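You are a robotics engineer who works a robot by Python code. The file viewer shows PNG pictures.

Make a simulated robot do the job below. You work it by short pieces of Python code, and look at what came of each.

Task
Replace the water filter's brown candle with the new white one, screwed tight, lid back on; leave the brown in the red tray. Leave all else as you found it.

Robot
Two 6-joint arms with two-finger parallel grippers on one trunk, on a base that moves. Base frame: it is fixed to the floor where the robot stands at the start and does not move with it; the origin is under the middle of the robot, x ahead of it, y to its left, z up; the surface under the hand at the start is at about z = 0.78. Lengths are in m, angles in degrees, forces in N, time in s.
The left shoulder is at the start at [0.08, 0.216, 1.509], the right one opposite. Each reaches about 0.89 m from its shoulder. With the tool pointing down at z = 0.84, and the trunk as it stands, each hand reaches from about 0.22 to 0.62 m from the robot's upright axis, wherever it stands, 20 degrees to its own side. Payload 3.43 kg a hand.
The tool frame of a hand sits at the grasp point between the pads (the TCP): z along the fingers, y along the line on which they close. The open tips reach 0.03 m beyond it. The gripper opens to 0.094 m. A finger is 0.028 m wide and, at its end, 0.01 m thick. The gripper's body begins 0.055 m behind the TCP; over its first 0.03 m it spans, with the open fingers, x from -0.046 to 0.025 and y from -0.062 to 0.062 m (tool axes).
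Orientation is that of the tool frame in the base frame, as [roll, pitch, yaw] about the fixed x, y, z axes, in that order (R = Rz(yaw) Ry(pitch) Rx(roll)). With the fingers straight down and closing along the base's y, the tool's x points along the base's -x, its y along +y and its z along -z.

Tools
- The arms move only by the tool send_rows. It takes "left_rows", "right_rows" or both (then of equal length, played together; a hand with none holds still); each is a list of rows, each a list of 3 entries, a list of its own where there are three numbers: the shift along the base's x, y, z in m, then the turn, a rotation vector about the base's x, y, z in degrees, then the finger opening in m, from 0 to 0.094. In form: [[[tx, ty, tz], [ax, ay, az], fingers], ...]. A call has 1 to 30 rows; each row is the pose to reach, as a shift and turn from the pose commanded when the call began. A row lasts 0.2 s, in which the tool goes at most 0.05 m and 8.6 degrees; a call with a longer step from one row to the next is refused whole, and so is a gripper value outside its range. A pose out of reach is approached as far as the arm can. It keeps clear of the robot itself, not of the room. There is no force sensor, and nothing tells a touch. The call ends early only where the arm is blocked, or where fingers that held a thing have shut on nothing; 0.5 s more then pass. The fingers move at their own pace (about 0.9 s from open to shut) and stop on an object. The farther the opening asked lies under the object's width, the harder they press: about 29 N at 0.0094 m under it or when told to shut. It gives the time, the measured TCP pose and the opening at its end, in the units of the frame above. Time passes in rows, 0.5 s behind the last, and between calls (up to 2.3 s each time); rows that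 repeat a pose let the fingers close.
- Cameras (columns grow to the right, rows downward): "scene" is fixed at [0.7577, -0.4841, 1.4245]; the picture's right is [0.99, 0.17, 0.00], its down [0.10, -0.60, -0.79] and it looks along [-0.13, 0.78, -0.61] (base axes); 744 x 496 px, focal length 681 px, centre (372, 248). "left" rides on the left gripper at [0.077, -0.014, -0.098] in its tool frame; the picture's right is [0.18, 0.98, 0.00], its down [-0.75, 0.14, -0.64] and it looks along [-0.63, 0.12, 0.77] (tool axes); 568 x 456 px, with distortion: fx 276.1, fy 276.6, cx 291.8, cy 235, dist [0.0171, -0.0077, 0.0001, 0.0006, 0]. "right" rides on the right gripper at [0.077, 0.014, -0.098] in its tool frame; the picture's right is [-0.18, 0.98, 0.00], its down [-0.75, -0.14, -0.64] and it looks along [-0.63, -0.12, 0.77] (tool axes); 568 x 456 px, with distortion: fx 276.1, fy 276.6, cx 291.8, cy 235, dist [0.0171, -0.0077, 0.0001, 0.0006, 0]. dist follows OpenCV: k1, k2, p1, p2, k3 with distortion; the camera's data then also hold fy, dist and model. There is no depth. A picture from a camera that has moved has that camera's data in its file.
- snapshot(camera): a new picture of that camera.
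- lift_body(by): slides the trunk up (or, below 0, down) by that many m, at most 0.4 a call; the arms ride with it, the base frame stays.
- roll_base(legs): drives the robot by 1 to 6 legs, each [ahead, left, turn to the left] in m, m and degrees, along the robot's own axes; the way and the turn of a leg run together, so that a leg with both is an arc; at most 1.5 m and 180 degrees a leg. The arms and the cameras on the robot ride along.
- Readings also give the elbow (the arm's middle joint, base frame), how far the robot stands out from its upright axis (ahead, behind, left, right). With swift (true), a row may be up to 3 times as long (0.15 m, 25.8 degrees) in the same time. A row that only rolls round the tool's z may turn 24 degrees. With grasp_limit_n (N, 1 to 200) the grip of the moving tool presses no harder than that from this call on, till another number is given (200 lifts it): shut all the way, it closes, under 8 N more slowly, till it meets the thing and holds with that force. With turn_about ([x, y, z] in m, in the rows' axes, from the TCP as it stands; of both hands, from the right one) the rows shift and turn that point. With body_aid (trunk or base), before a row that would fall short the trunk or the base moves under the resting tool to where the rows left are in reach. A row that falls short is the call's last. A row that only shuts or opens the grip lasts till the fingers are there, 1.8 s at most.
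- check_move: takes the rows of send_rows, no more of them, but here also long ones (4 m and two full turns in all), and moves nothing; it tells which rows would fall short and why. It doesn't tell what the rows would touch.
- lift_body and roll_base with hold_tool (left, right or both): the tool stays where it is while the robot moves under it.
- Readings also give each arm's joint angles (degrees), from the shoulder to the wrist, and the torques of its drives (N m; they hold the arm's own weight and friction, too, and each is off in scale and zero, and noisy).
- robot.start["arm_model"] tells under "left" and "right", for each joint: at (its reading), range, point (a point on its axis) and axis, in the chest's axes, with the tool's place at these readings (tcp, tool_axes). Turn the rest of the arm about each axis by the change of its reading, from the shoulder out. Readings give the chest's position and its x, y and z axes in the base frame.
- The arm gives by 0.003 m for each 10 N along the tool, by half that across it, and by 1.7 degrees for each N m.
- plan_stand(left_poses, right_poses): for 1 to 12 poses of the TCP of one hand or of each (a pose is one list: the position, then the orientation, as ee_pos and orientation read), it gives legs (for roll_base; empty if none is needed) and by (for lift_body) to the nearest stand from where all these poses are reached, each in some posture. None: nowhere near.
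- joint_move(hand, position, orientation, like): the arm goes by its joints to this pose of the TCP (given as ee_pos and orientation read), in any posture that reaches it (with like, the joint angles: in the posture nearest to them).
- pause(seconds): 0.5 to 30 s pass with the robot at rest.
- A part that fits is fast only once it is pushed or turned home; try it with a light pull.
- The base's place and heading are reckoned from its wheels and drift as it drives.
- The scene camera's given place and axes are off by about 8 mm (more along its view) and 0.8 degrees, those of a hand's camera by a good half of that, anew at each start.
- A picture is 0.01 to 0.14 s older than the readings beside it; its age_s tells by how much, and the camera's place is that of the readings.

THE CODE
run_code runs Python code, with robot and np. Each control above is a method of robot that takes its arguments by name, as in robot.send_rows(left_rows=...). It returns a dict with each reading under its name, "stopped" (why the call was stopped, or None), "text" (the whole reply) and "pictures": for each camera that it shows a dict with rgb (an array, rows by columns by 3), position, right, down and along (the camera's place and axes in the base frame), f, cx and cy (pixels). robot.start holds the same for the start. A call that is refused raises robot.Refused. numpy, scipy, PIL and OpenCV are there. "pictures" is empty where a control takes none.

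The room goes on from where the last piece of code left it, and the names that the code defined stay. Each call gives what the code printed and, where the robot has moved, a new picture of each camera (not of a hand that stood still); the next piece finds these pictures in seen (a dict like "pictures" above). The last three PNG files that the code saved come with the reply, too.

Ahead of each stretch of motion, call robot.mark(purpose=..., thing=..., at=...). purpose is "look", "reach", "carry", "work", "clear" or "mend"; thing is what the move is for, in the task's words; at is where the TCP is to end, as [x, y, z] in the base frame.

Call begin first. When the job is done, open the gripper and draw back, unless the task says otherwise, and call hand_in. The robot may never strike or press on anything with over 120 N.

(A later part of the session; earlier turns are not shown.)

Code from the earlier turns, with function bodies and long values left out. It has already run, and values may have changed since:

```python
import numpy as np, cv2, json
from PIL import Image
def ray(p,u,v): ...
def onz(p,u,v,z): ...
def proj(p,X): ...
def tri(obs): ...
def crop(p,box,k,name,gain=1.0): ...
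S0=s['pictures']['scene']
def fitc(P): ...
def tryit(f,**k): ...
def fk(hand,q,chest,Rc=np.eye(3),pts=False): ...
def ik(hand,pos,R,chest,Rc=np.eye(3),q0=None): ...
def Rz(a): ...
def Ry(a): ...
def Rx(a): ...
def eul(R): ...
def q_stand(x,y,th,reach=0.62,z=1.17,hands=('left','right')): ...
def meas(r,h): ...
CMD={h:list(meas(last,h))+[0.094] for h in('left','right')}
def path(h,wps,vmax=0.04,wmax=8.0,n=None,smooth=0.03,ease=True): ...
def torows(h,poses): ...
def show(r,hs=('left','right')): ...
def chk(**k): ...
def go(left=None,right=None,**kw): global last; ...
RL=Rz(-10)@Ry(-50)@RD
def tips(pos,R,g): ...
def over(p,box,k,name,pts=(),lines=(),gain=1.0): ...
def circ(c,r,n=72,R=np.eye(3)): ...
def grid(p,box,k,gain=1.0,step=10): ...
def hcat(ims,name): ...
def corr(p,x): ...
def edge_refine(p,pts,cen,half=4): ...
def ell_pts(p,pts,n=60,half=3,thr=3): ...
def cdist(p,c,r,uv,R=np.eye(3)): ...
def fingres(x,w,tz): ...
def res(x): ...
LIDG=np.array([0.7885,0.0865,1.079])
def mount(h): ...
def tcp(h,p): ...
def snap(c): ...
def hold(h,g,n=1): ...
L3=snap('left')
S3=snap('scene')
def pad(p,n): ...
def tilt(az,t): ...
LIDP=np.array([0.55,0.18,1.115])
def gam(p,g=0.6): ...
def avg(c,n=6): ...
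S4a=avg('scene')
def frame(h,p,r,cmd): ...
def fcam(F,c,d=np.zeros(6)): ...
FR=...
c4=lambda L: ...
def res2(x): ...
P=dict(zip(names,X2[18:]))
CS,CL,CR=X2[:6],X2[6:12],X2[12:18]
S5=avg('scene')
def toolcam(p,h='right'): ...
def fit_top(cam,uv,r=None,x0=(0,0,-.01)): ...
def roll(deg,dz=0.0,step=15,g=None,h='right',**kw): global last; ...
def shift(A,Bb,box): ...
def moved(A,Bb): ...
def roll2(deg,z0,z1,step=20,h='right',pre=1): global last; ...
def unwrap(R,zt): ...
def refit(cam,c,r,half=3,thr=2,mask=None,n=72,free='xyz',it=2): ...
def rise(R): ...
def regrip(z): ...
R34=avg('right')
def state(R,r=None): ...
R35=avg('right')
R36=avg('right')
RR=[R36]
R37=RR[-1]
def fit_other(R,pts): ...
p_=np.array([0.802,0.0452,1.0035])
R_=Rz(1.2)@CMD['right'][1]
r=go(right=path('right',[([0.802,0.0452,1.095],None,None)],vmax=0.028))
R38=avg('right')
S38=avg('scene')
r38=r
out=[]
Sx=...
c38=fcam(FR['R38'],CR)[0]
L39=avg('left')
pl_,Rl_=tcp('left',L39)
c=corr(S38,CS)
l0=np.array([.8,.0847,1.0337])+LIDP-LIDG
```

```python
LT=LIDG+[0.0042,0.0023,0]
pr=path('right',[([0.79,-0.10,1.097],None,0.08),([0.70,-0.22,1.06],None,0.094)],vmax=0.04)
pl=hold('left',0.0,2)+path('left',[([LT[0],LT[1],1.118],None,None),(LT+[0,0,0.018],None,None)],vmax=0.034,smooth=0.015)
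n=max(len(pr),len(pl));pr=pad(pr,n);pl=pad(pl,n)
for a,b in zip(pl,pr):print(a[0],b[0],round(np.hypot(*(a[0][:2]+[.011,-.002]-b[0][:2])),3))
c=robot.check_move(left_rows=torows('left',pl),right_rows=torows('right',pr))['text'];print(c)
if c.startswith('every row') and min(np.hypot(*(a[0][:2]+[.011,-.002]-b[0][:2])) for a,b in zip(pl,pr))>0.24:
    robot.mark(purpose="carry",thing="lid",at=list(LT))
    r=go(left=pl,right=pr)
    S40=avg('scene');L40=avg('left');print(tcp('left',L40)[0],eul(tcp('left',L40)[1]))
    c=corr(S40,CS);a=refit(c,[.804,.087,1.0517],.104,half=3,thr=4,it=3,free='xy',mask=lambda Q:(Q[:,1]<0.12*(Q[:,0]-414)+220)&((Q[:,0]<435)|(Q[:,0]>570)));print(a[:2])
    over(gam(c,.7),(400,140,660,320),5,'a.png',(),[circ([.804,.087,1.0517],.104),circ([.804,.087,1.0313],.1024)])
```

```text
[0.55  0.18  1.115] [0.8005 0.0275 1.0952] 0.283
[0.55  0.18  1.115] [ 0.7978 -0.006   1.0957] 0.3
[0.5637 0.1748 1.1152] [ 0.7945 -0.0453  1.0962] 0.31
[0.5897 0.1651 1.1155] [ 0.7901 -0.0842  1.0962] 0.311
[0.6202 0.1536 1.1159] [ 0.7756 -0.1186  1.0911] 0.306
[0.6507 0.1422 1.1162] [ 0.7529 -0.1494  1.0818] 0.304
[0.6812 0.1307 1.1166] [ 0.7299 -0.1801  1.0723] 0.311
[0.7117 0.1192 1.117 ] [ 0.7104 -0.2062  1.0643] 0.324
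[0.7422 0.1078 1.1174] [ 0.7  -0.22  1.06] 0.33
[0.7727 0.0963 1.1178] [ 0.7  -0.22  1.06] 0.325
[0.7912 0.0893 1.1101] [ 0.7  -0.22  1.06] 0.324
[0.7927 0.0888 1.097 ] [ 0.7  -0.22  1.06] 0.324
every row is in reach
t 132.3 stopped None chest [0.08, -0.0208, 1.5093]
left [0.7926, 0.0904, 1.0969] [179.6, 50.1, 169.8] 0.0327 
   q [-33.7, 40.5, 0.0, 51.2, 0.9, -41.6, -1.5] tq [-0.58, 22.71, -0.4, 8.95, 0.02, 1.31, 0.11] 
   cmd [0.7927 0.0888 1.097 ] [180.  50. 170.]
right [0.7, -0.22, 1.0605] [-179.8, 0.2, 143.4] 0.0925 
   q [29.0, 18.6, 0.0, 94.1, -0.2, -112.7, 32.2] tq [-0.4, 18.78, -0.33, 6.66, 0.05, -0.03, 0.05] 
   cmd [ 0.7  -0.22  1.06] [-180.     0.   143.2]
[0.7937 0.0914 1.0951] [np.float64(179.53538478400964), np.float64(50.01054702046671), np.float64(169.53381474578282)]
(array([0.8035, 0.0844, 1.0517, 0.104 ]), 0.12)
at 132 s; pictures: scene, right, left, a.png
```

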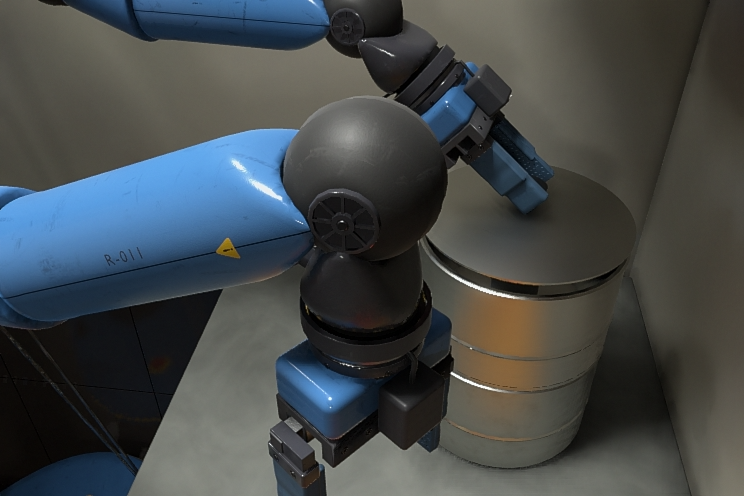

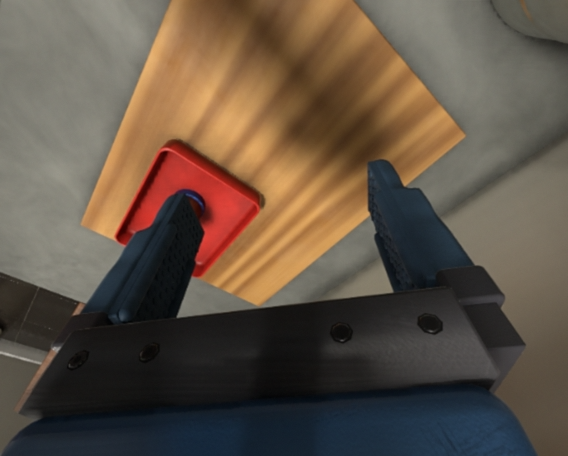

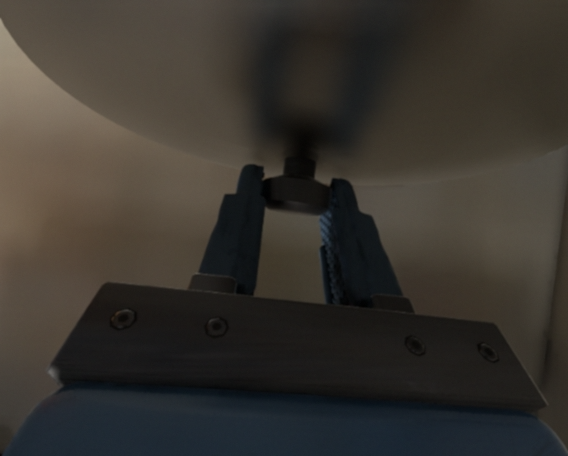

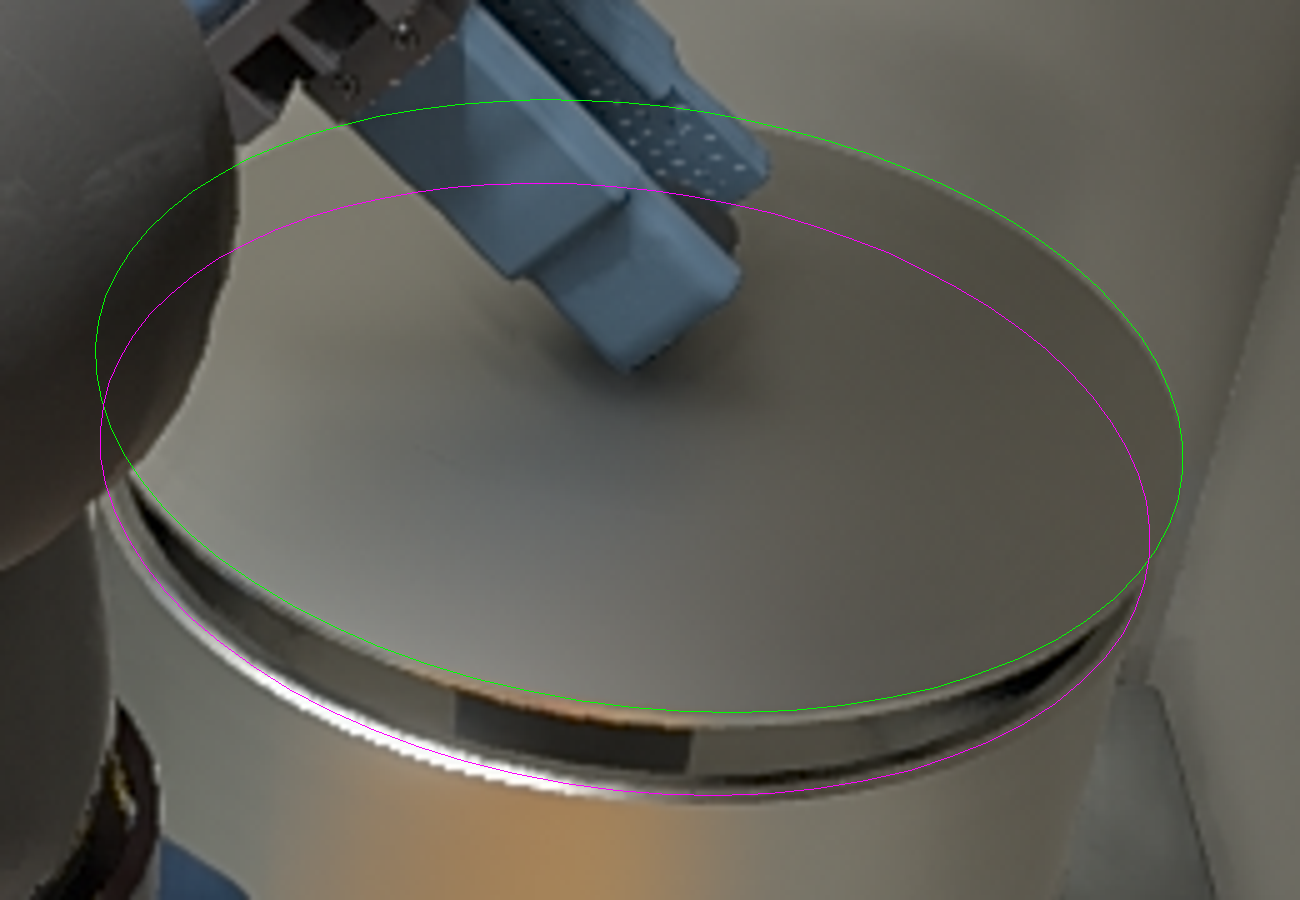

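```python
r=go(left=[(np.array([LT[0],LT[1]-.0004,z]),RL,0.0) for z in(1.092,1.087,1.083,1.080,1.0775)])
S41=avg('scene');L41=avg('left');print(tcp('left',L41)[0],eul(tcp('left',L41)[1]))
c=corr(S41,CS);a=refit(c,[.804,.087,1.0337],.104,half=3,thr=4,it=3,free='xy',mask=lambda Q:(Q[:,1]<0.12*(Q[:,0]-414)+232)&(Q[:,0]>560));print(a[:2])
hcat([grid(gam(Sx,.7),(450,160,640,320),4,step=20) for Sx in(S3,S41)],'a.png')
```

```text
t 133.5 stopped None chest [0.0801, -0.021, 1.5094]
left [0.7921, 0.0898, 1.08] [179.6, 50.1, 169.8] 0.0327 
   q [-33.7, 41.0, 0.0, 47.0, 1.0, -37.9, -1.5] tq [0.87, 20.36, -0.62, 6.4, -0.13, 0.67, -0.1] 
   cmd [0.7927 0.0884 1.0775] [180.  50. 170.]
[0.7934 0.0901 1.0806] [np.float64(179.59046618010385), np.float64(50.01095224974842), np.float64(169.5183847343673)]
(array([0.8044, 0.0852, 1.0337, 0.104 ]), 0.06)
at 134 s; pictures: scene, left, a.png
```

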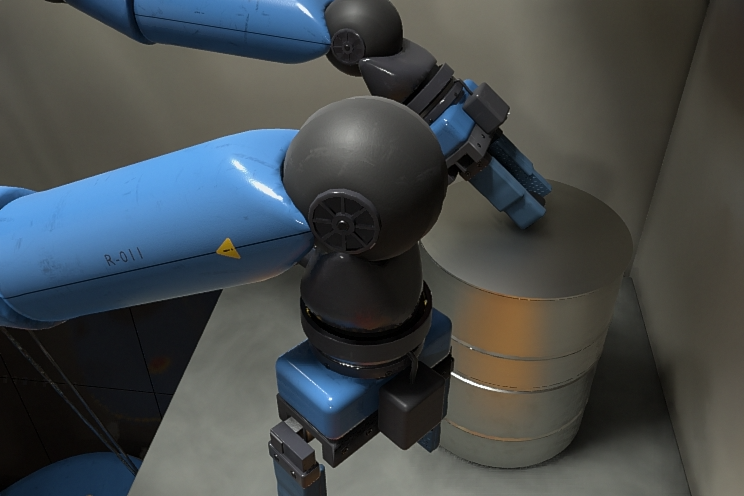

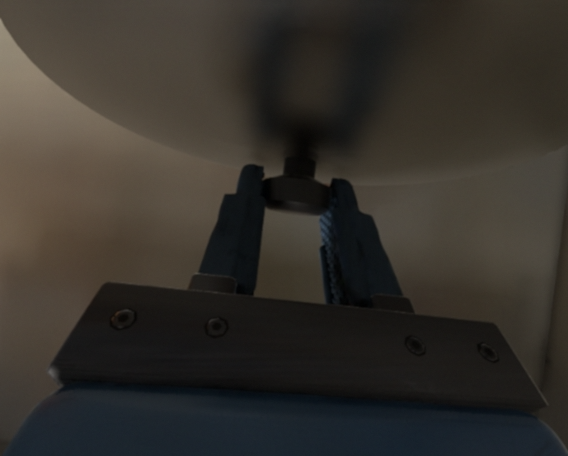

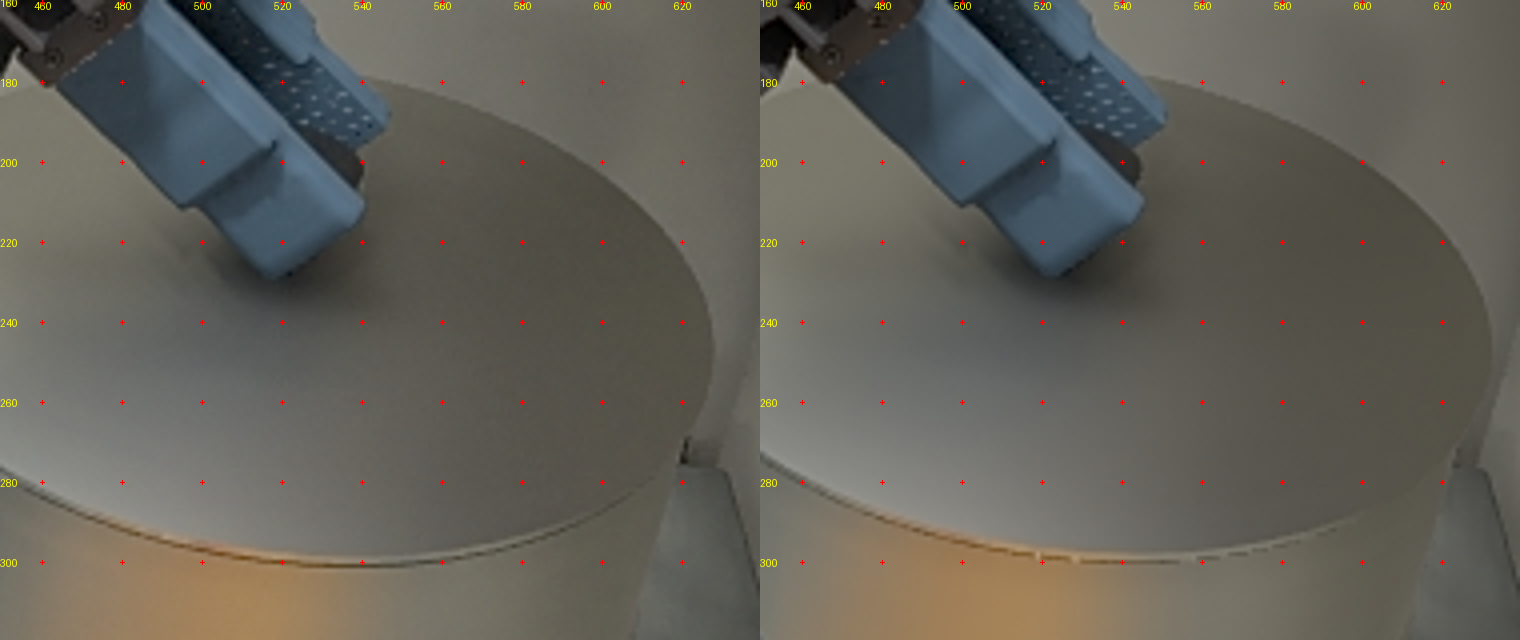

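```python
robot.mark(purpose="clear",thing="lid",at=[0.63,0.125,1.14])
r=go(left=[(np.array([LT[0],LT[1]-.0004,1.0795]),RL,0.065)])
r=go(left=path('left',[([0.73,0.099,1.13],None,0.085),([0.63,0.125,1.14],None,0.094)],vmax=0.036))
S42=avg('scene');L42=avg('left');R42=avg('right');print(r['text']);moved(S41,S42)
grid(gam(S42,.7),(400,150,660,480),4,step=50).save('a.png')
im=Image.fromarray(gam(L42,.6)['rgb'][:200,150:470]).rotate(180);im.resize((im.width*4,im.height*4),Image.BICUBIC).save('b.png')
grid(R42,(90,120,290,300),5,step=50).save('c.png')
```

```text
t 134.5 stopped None chest [0.0799, -0.0211, 1.5093]
left [0.7915, 0.0898, 1.0797] [179.6, 50.1, 169.8] 0.0649 
   q [-33.7, 40.9, 0.0, 47.2, 1.0, -38.0, -1.5] tq [-0.45, 21.31, -0.33, 7.92, 0.05, 0.9, 0.06] 
   cmd [0.7927 0.0884 1.0795] [180.  50. 170.]
t 136.4 stopped None chest [0.0801, -0.0211, 1.5093]
left [0.6286, 0.1263, 1.1395] [179.7, 50.2, 169.8] 0.0928 
   q [-32.1, 12.3, 0.0, 104.3, 1.9, -66.5, -2.6] tq [0.19, 13.66, -0.24, 7.38, 0.16, 0.97, 0.04] 
   cmd [0.63  0.125 1.14 ] [180.  50. 170.]
time_s: 136.4
left_ee_pos: [0.6286, 0.1263, 1.1395]
left_orientation: [179.7, 50.2, 169.8]
left_opening: 0.0928
left_joint angles: [-32.1, 12.3, 0.0, 104.3, 1.9, -66.5, -2.6]
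left_joint torques: [0.19, 13.66, -0.24, 7.38, 0.16, 0.97, 0.04]
left_elbow: [0.1748, 0.1951, 1.1627]
right_ee_pos: [0.7002, -0.2204, 1.0602]
right_orientation: [-179.8, 0.2, 143.4]
right_opening: 0.0925
right_joint angles: [29.1, 18.6, 0.0, 94.0, -0.2, -112.7, 32.2]
right_joint torques: [-0.29, 17.45, -0.3, 6.74, 0.0, -0.02, 0.06]
right_elbow: [0.3922, -0.1962, 1.1774]
left joints allow a turn about the tool's z of: [170.0, -170.0]
trunk travel left (down, up): [-0.84, 0.0]
robot x, y, heading: [0.076, -0.0176, 24.7]
stands out: [0.619, 0.399, 0.35, 0.49]
chest position: [0.0801, -0.0211, 1.5093]
chest axes: [[0.9089, 0.417, -0.0003], [-0.417, 0.9089, 0.0002], [0.0003, -0.0001, 1.0]]
{'rimL': array([-0.07,  0.19], dtype=float32), 'rimR': array([-0.09,  0.17], dtype=float32), 'rimF': array([0.07, 0.03], dtype=float32), 'mid': array([-0.1 , -0.03], dtype=float32), 'tap': array([-0.54,  0.73], dtype=float32), 'foot': array([-0.2 ,  0.13], dtype=float32), 'counter': array([-0.44,  0.65], dtype=float32)}
at 136 s; pictures: scene, left, a.png, b.png, c.png
```

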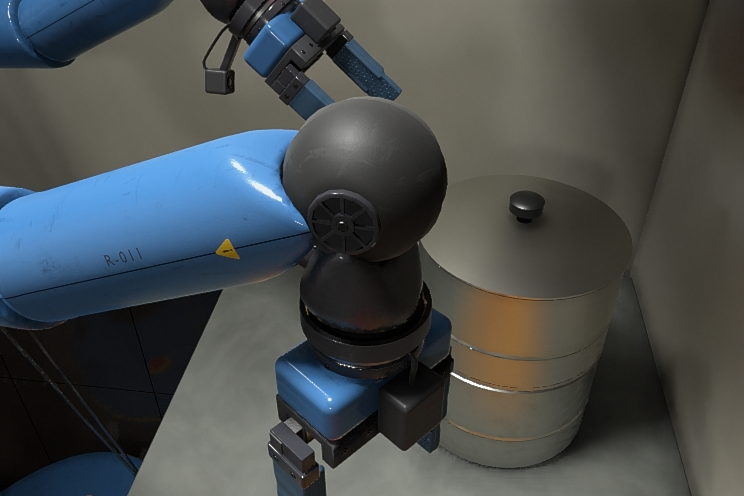

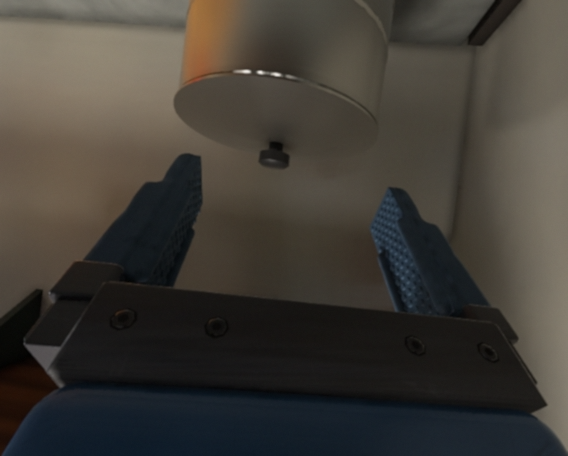

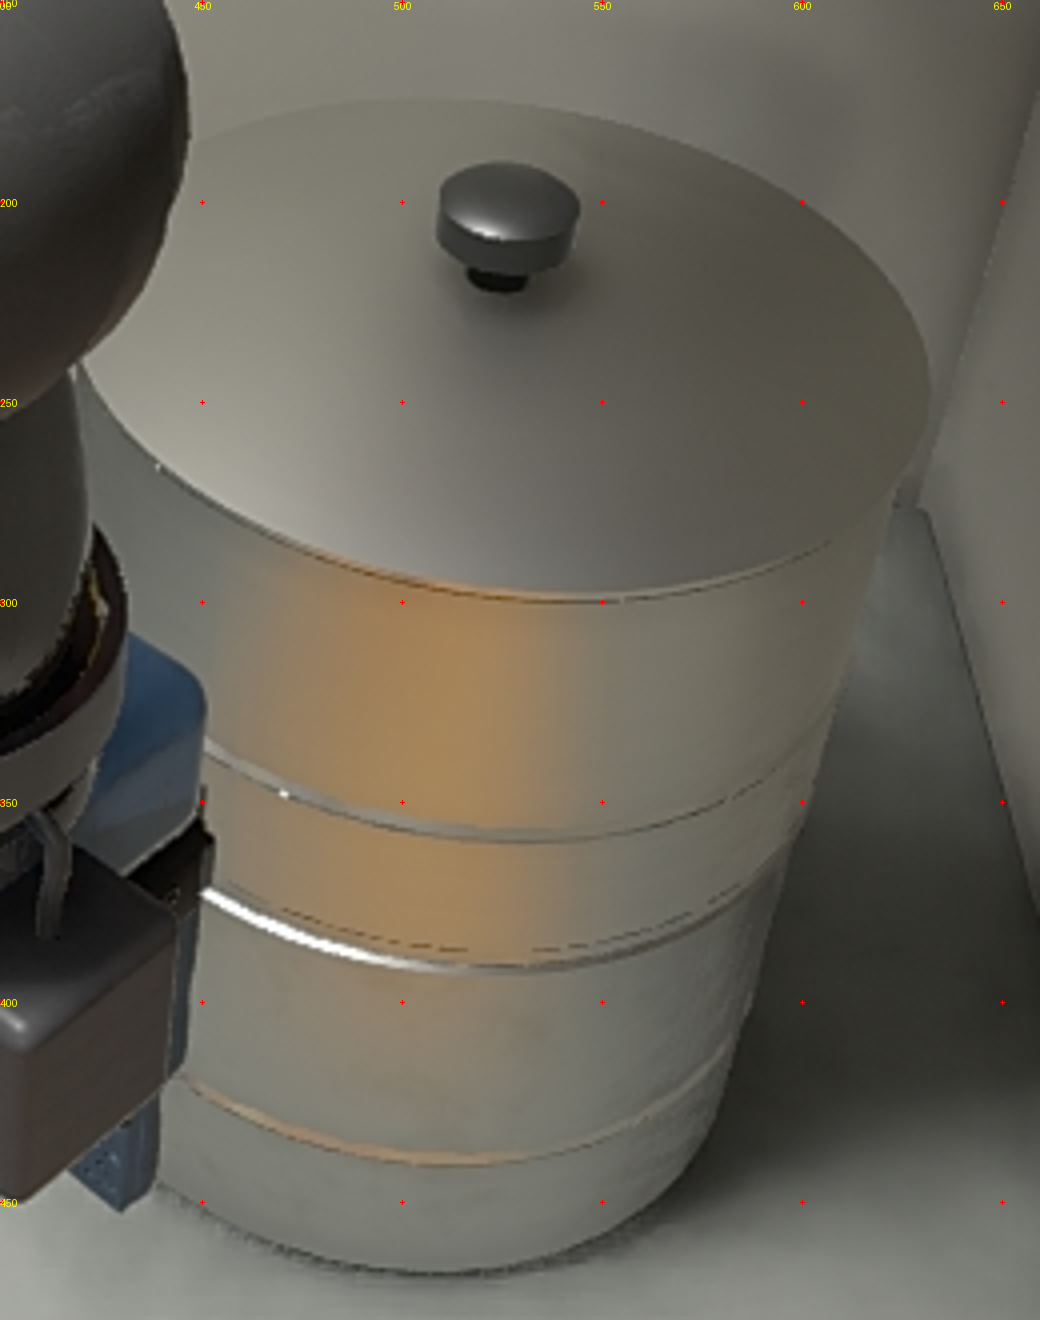

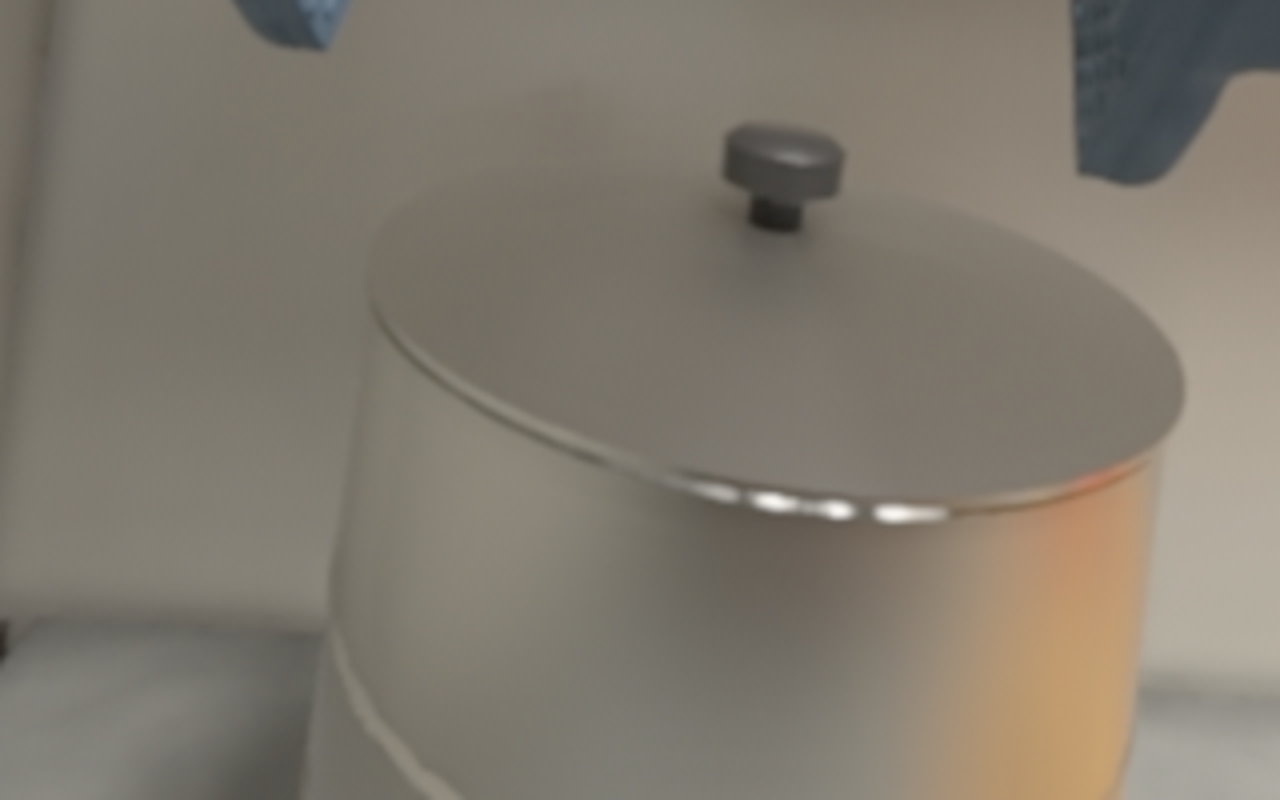

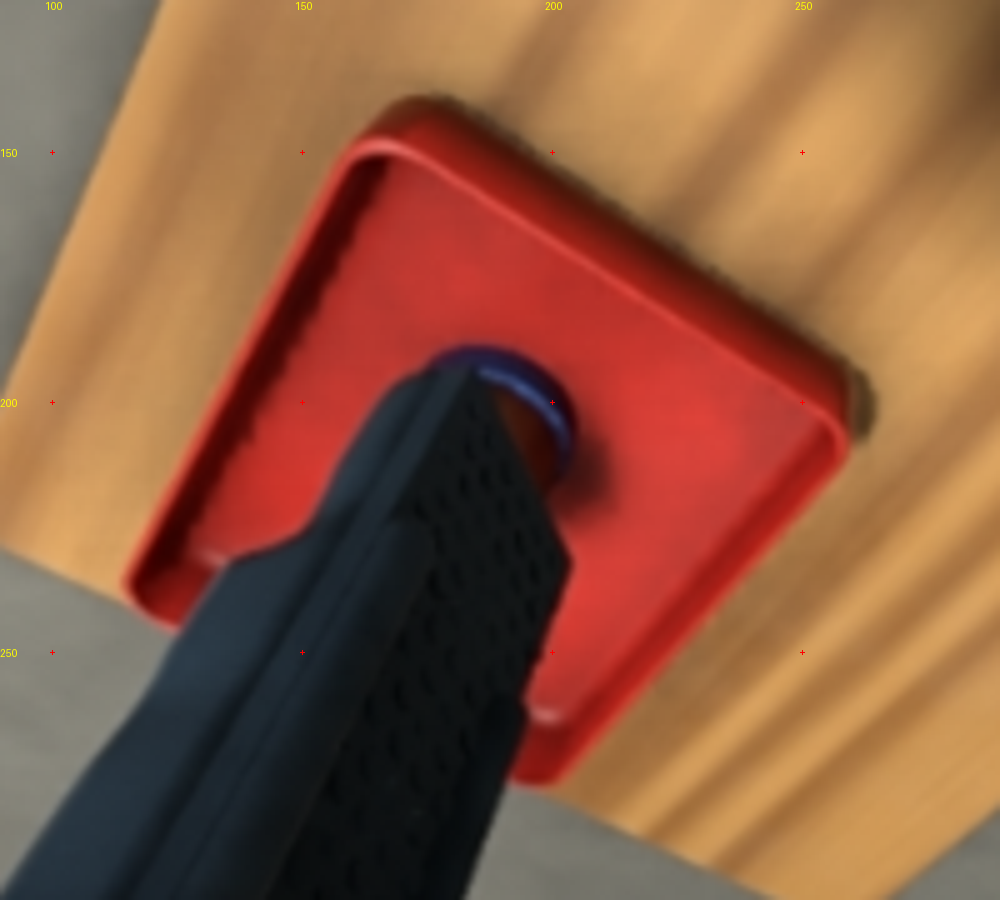

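Request:
hand_in()

```text
Handed in.
```

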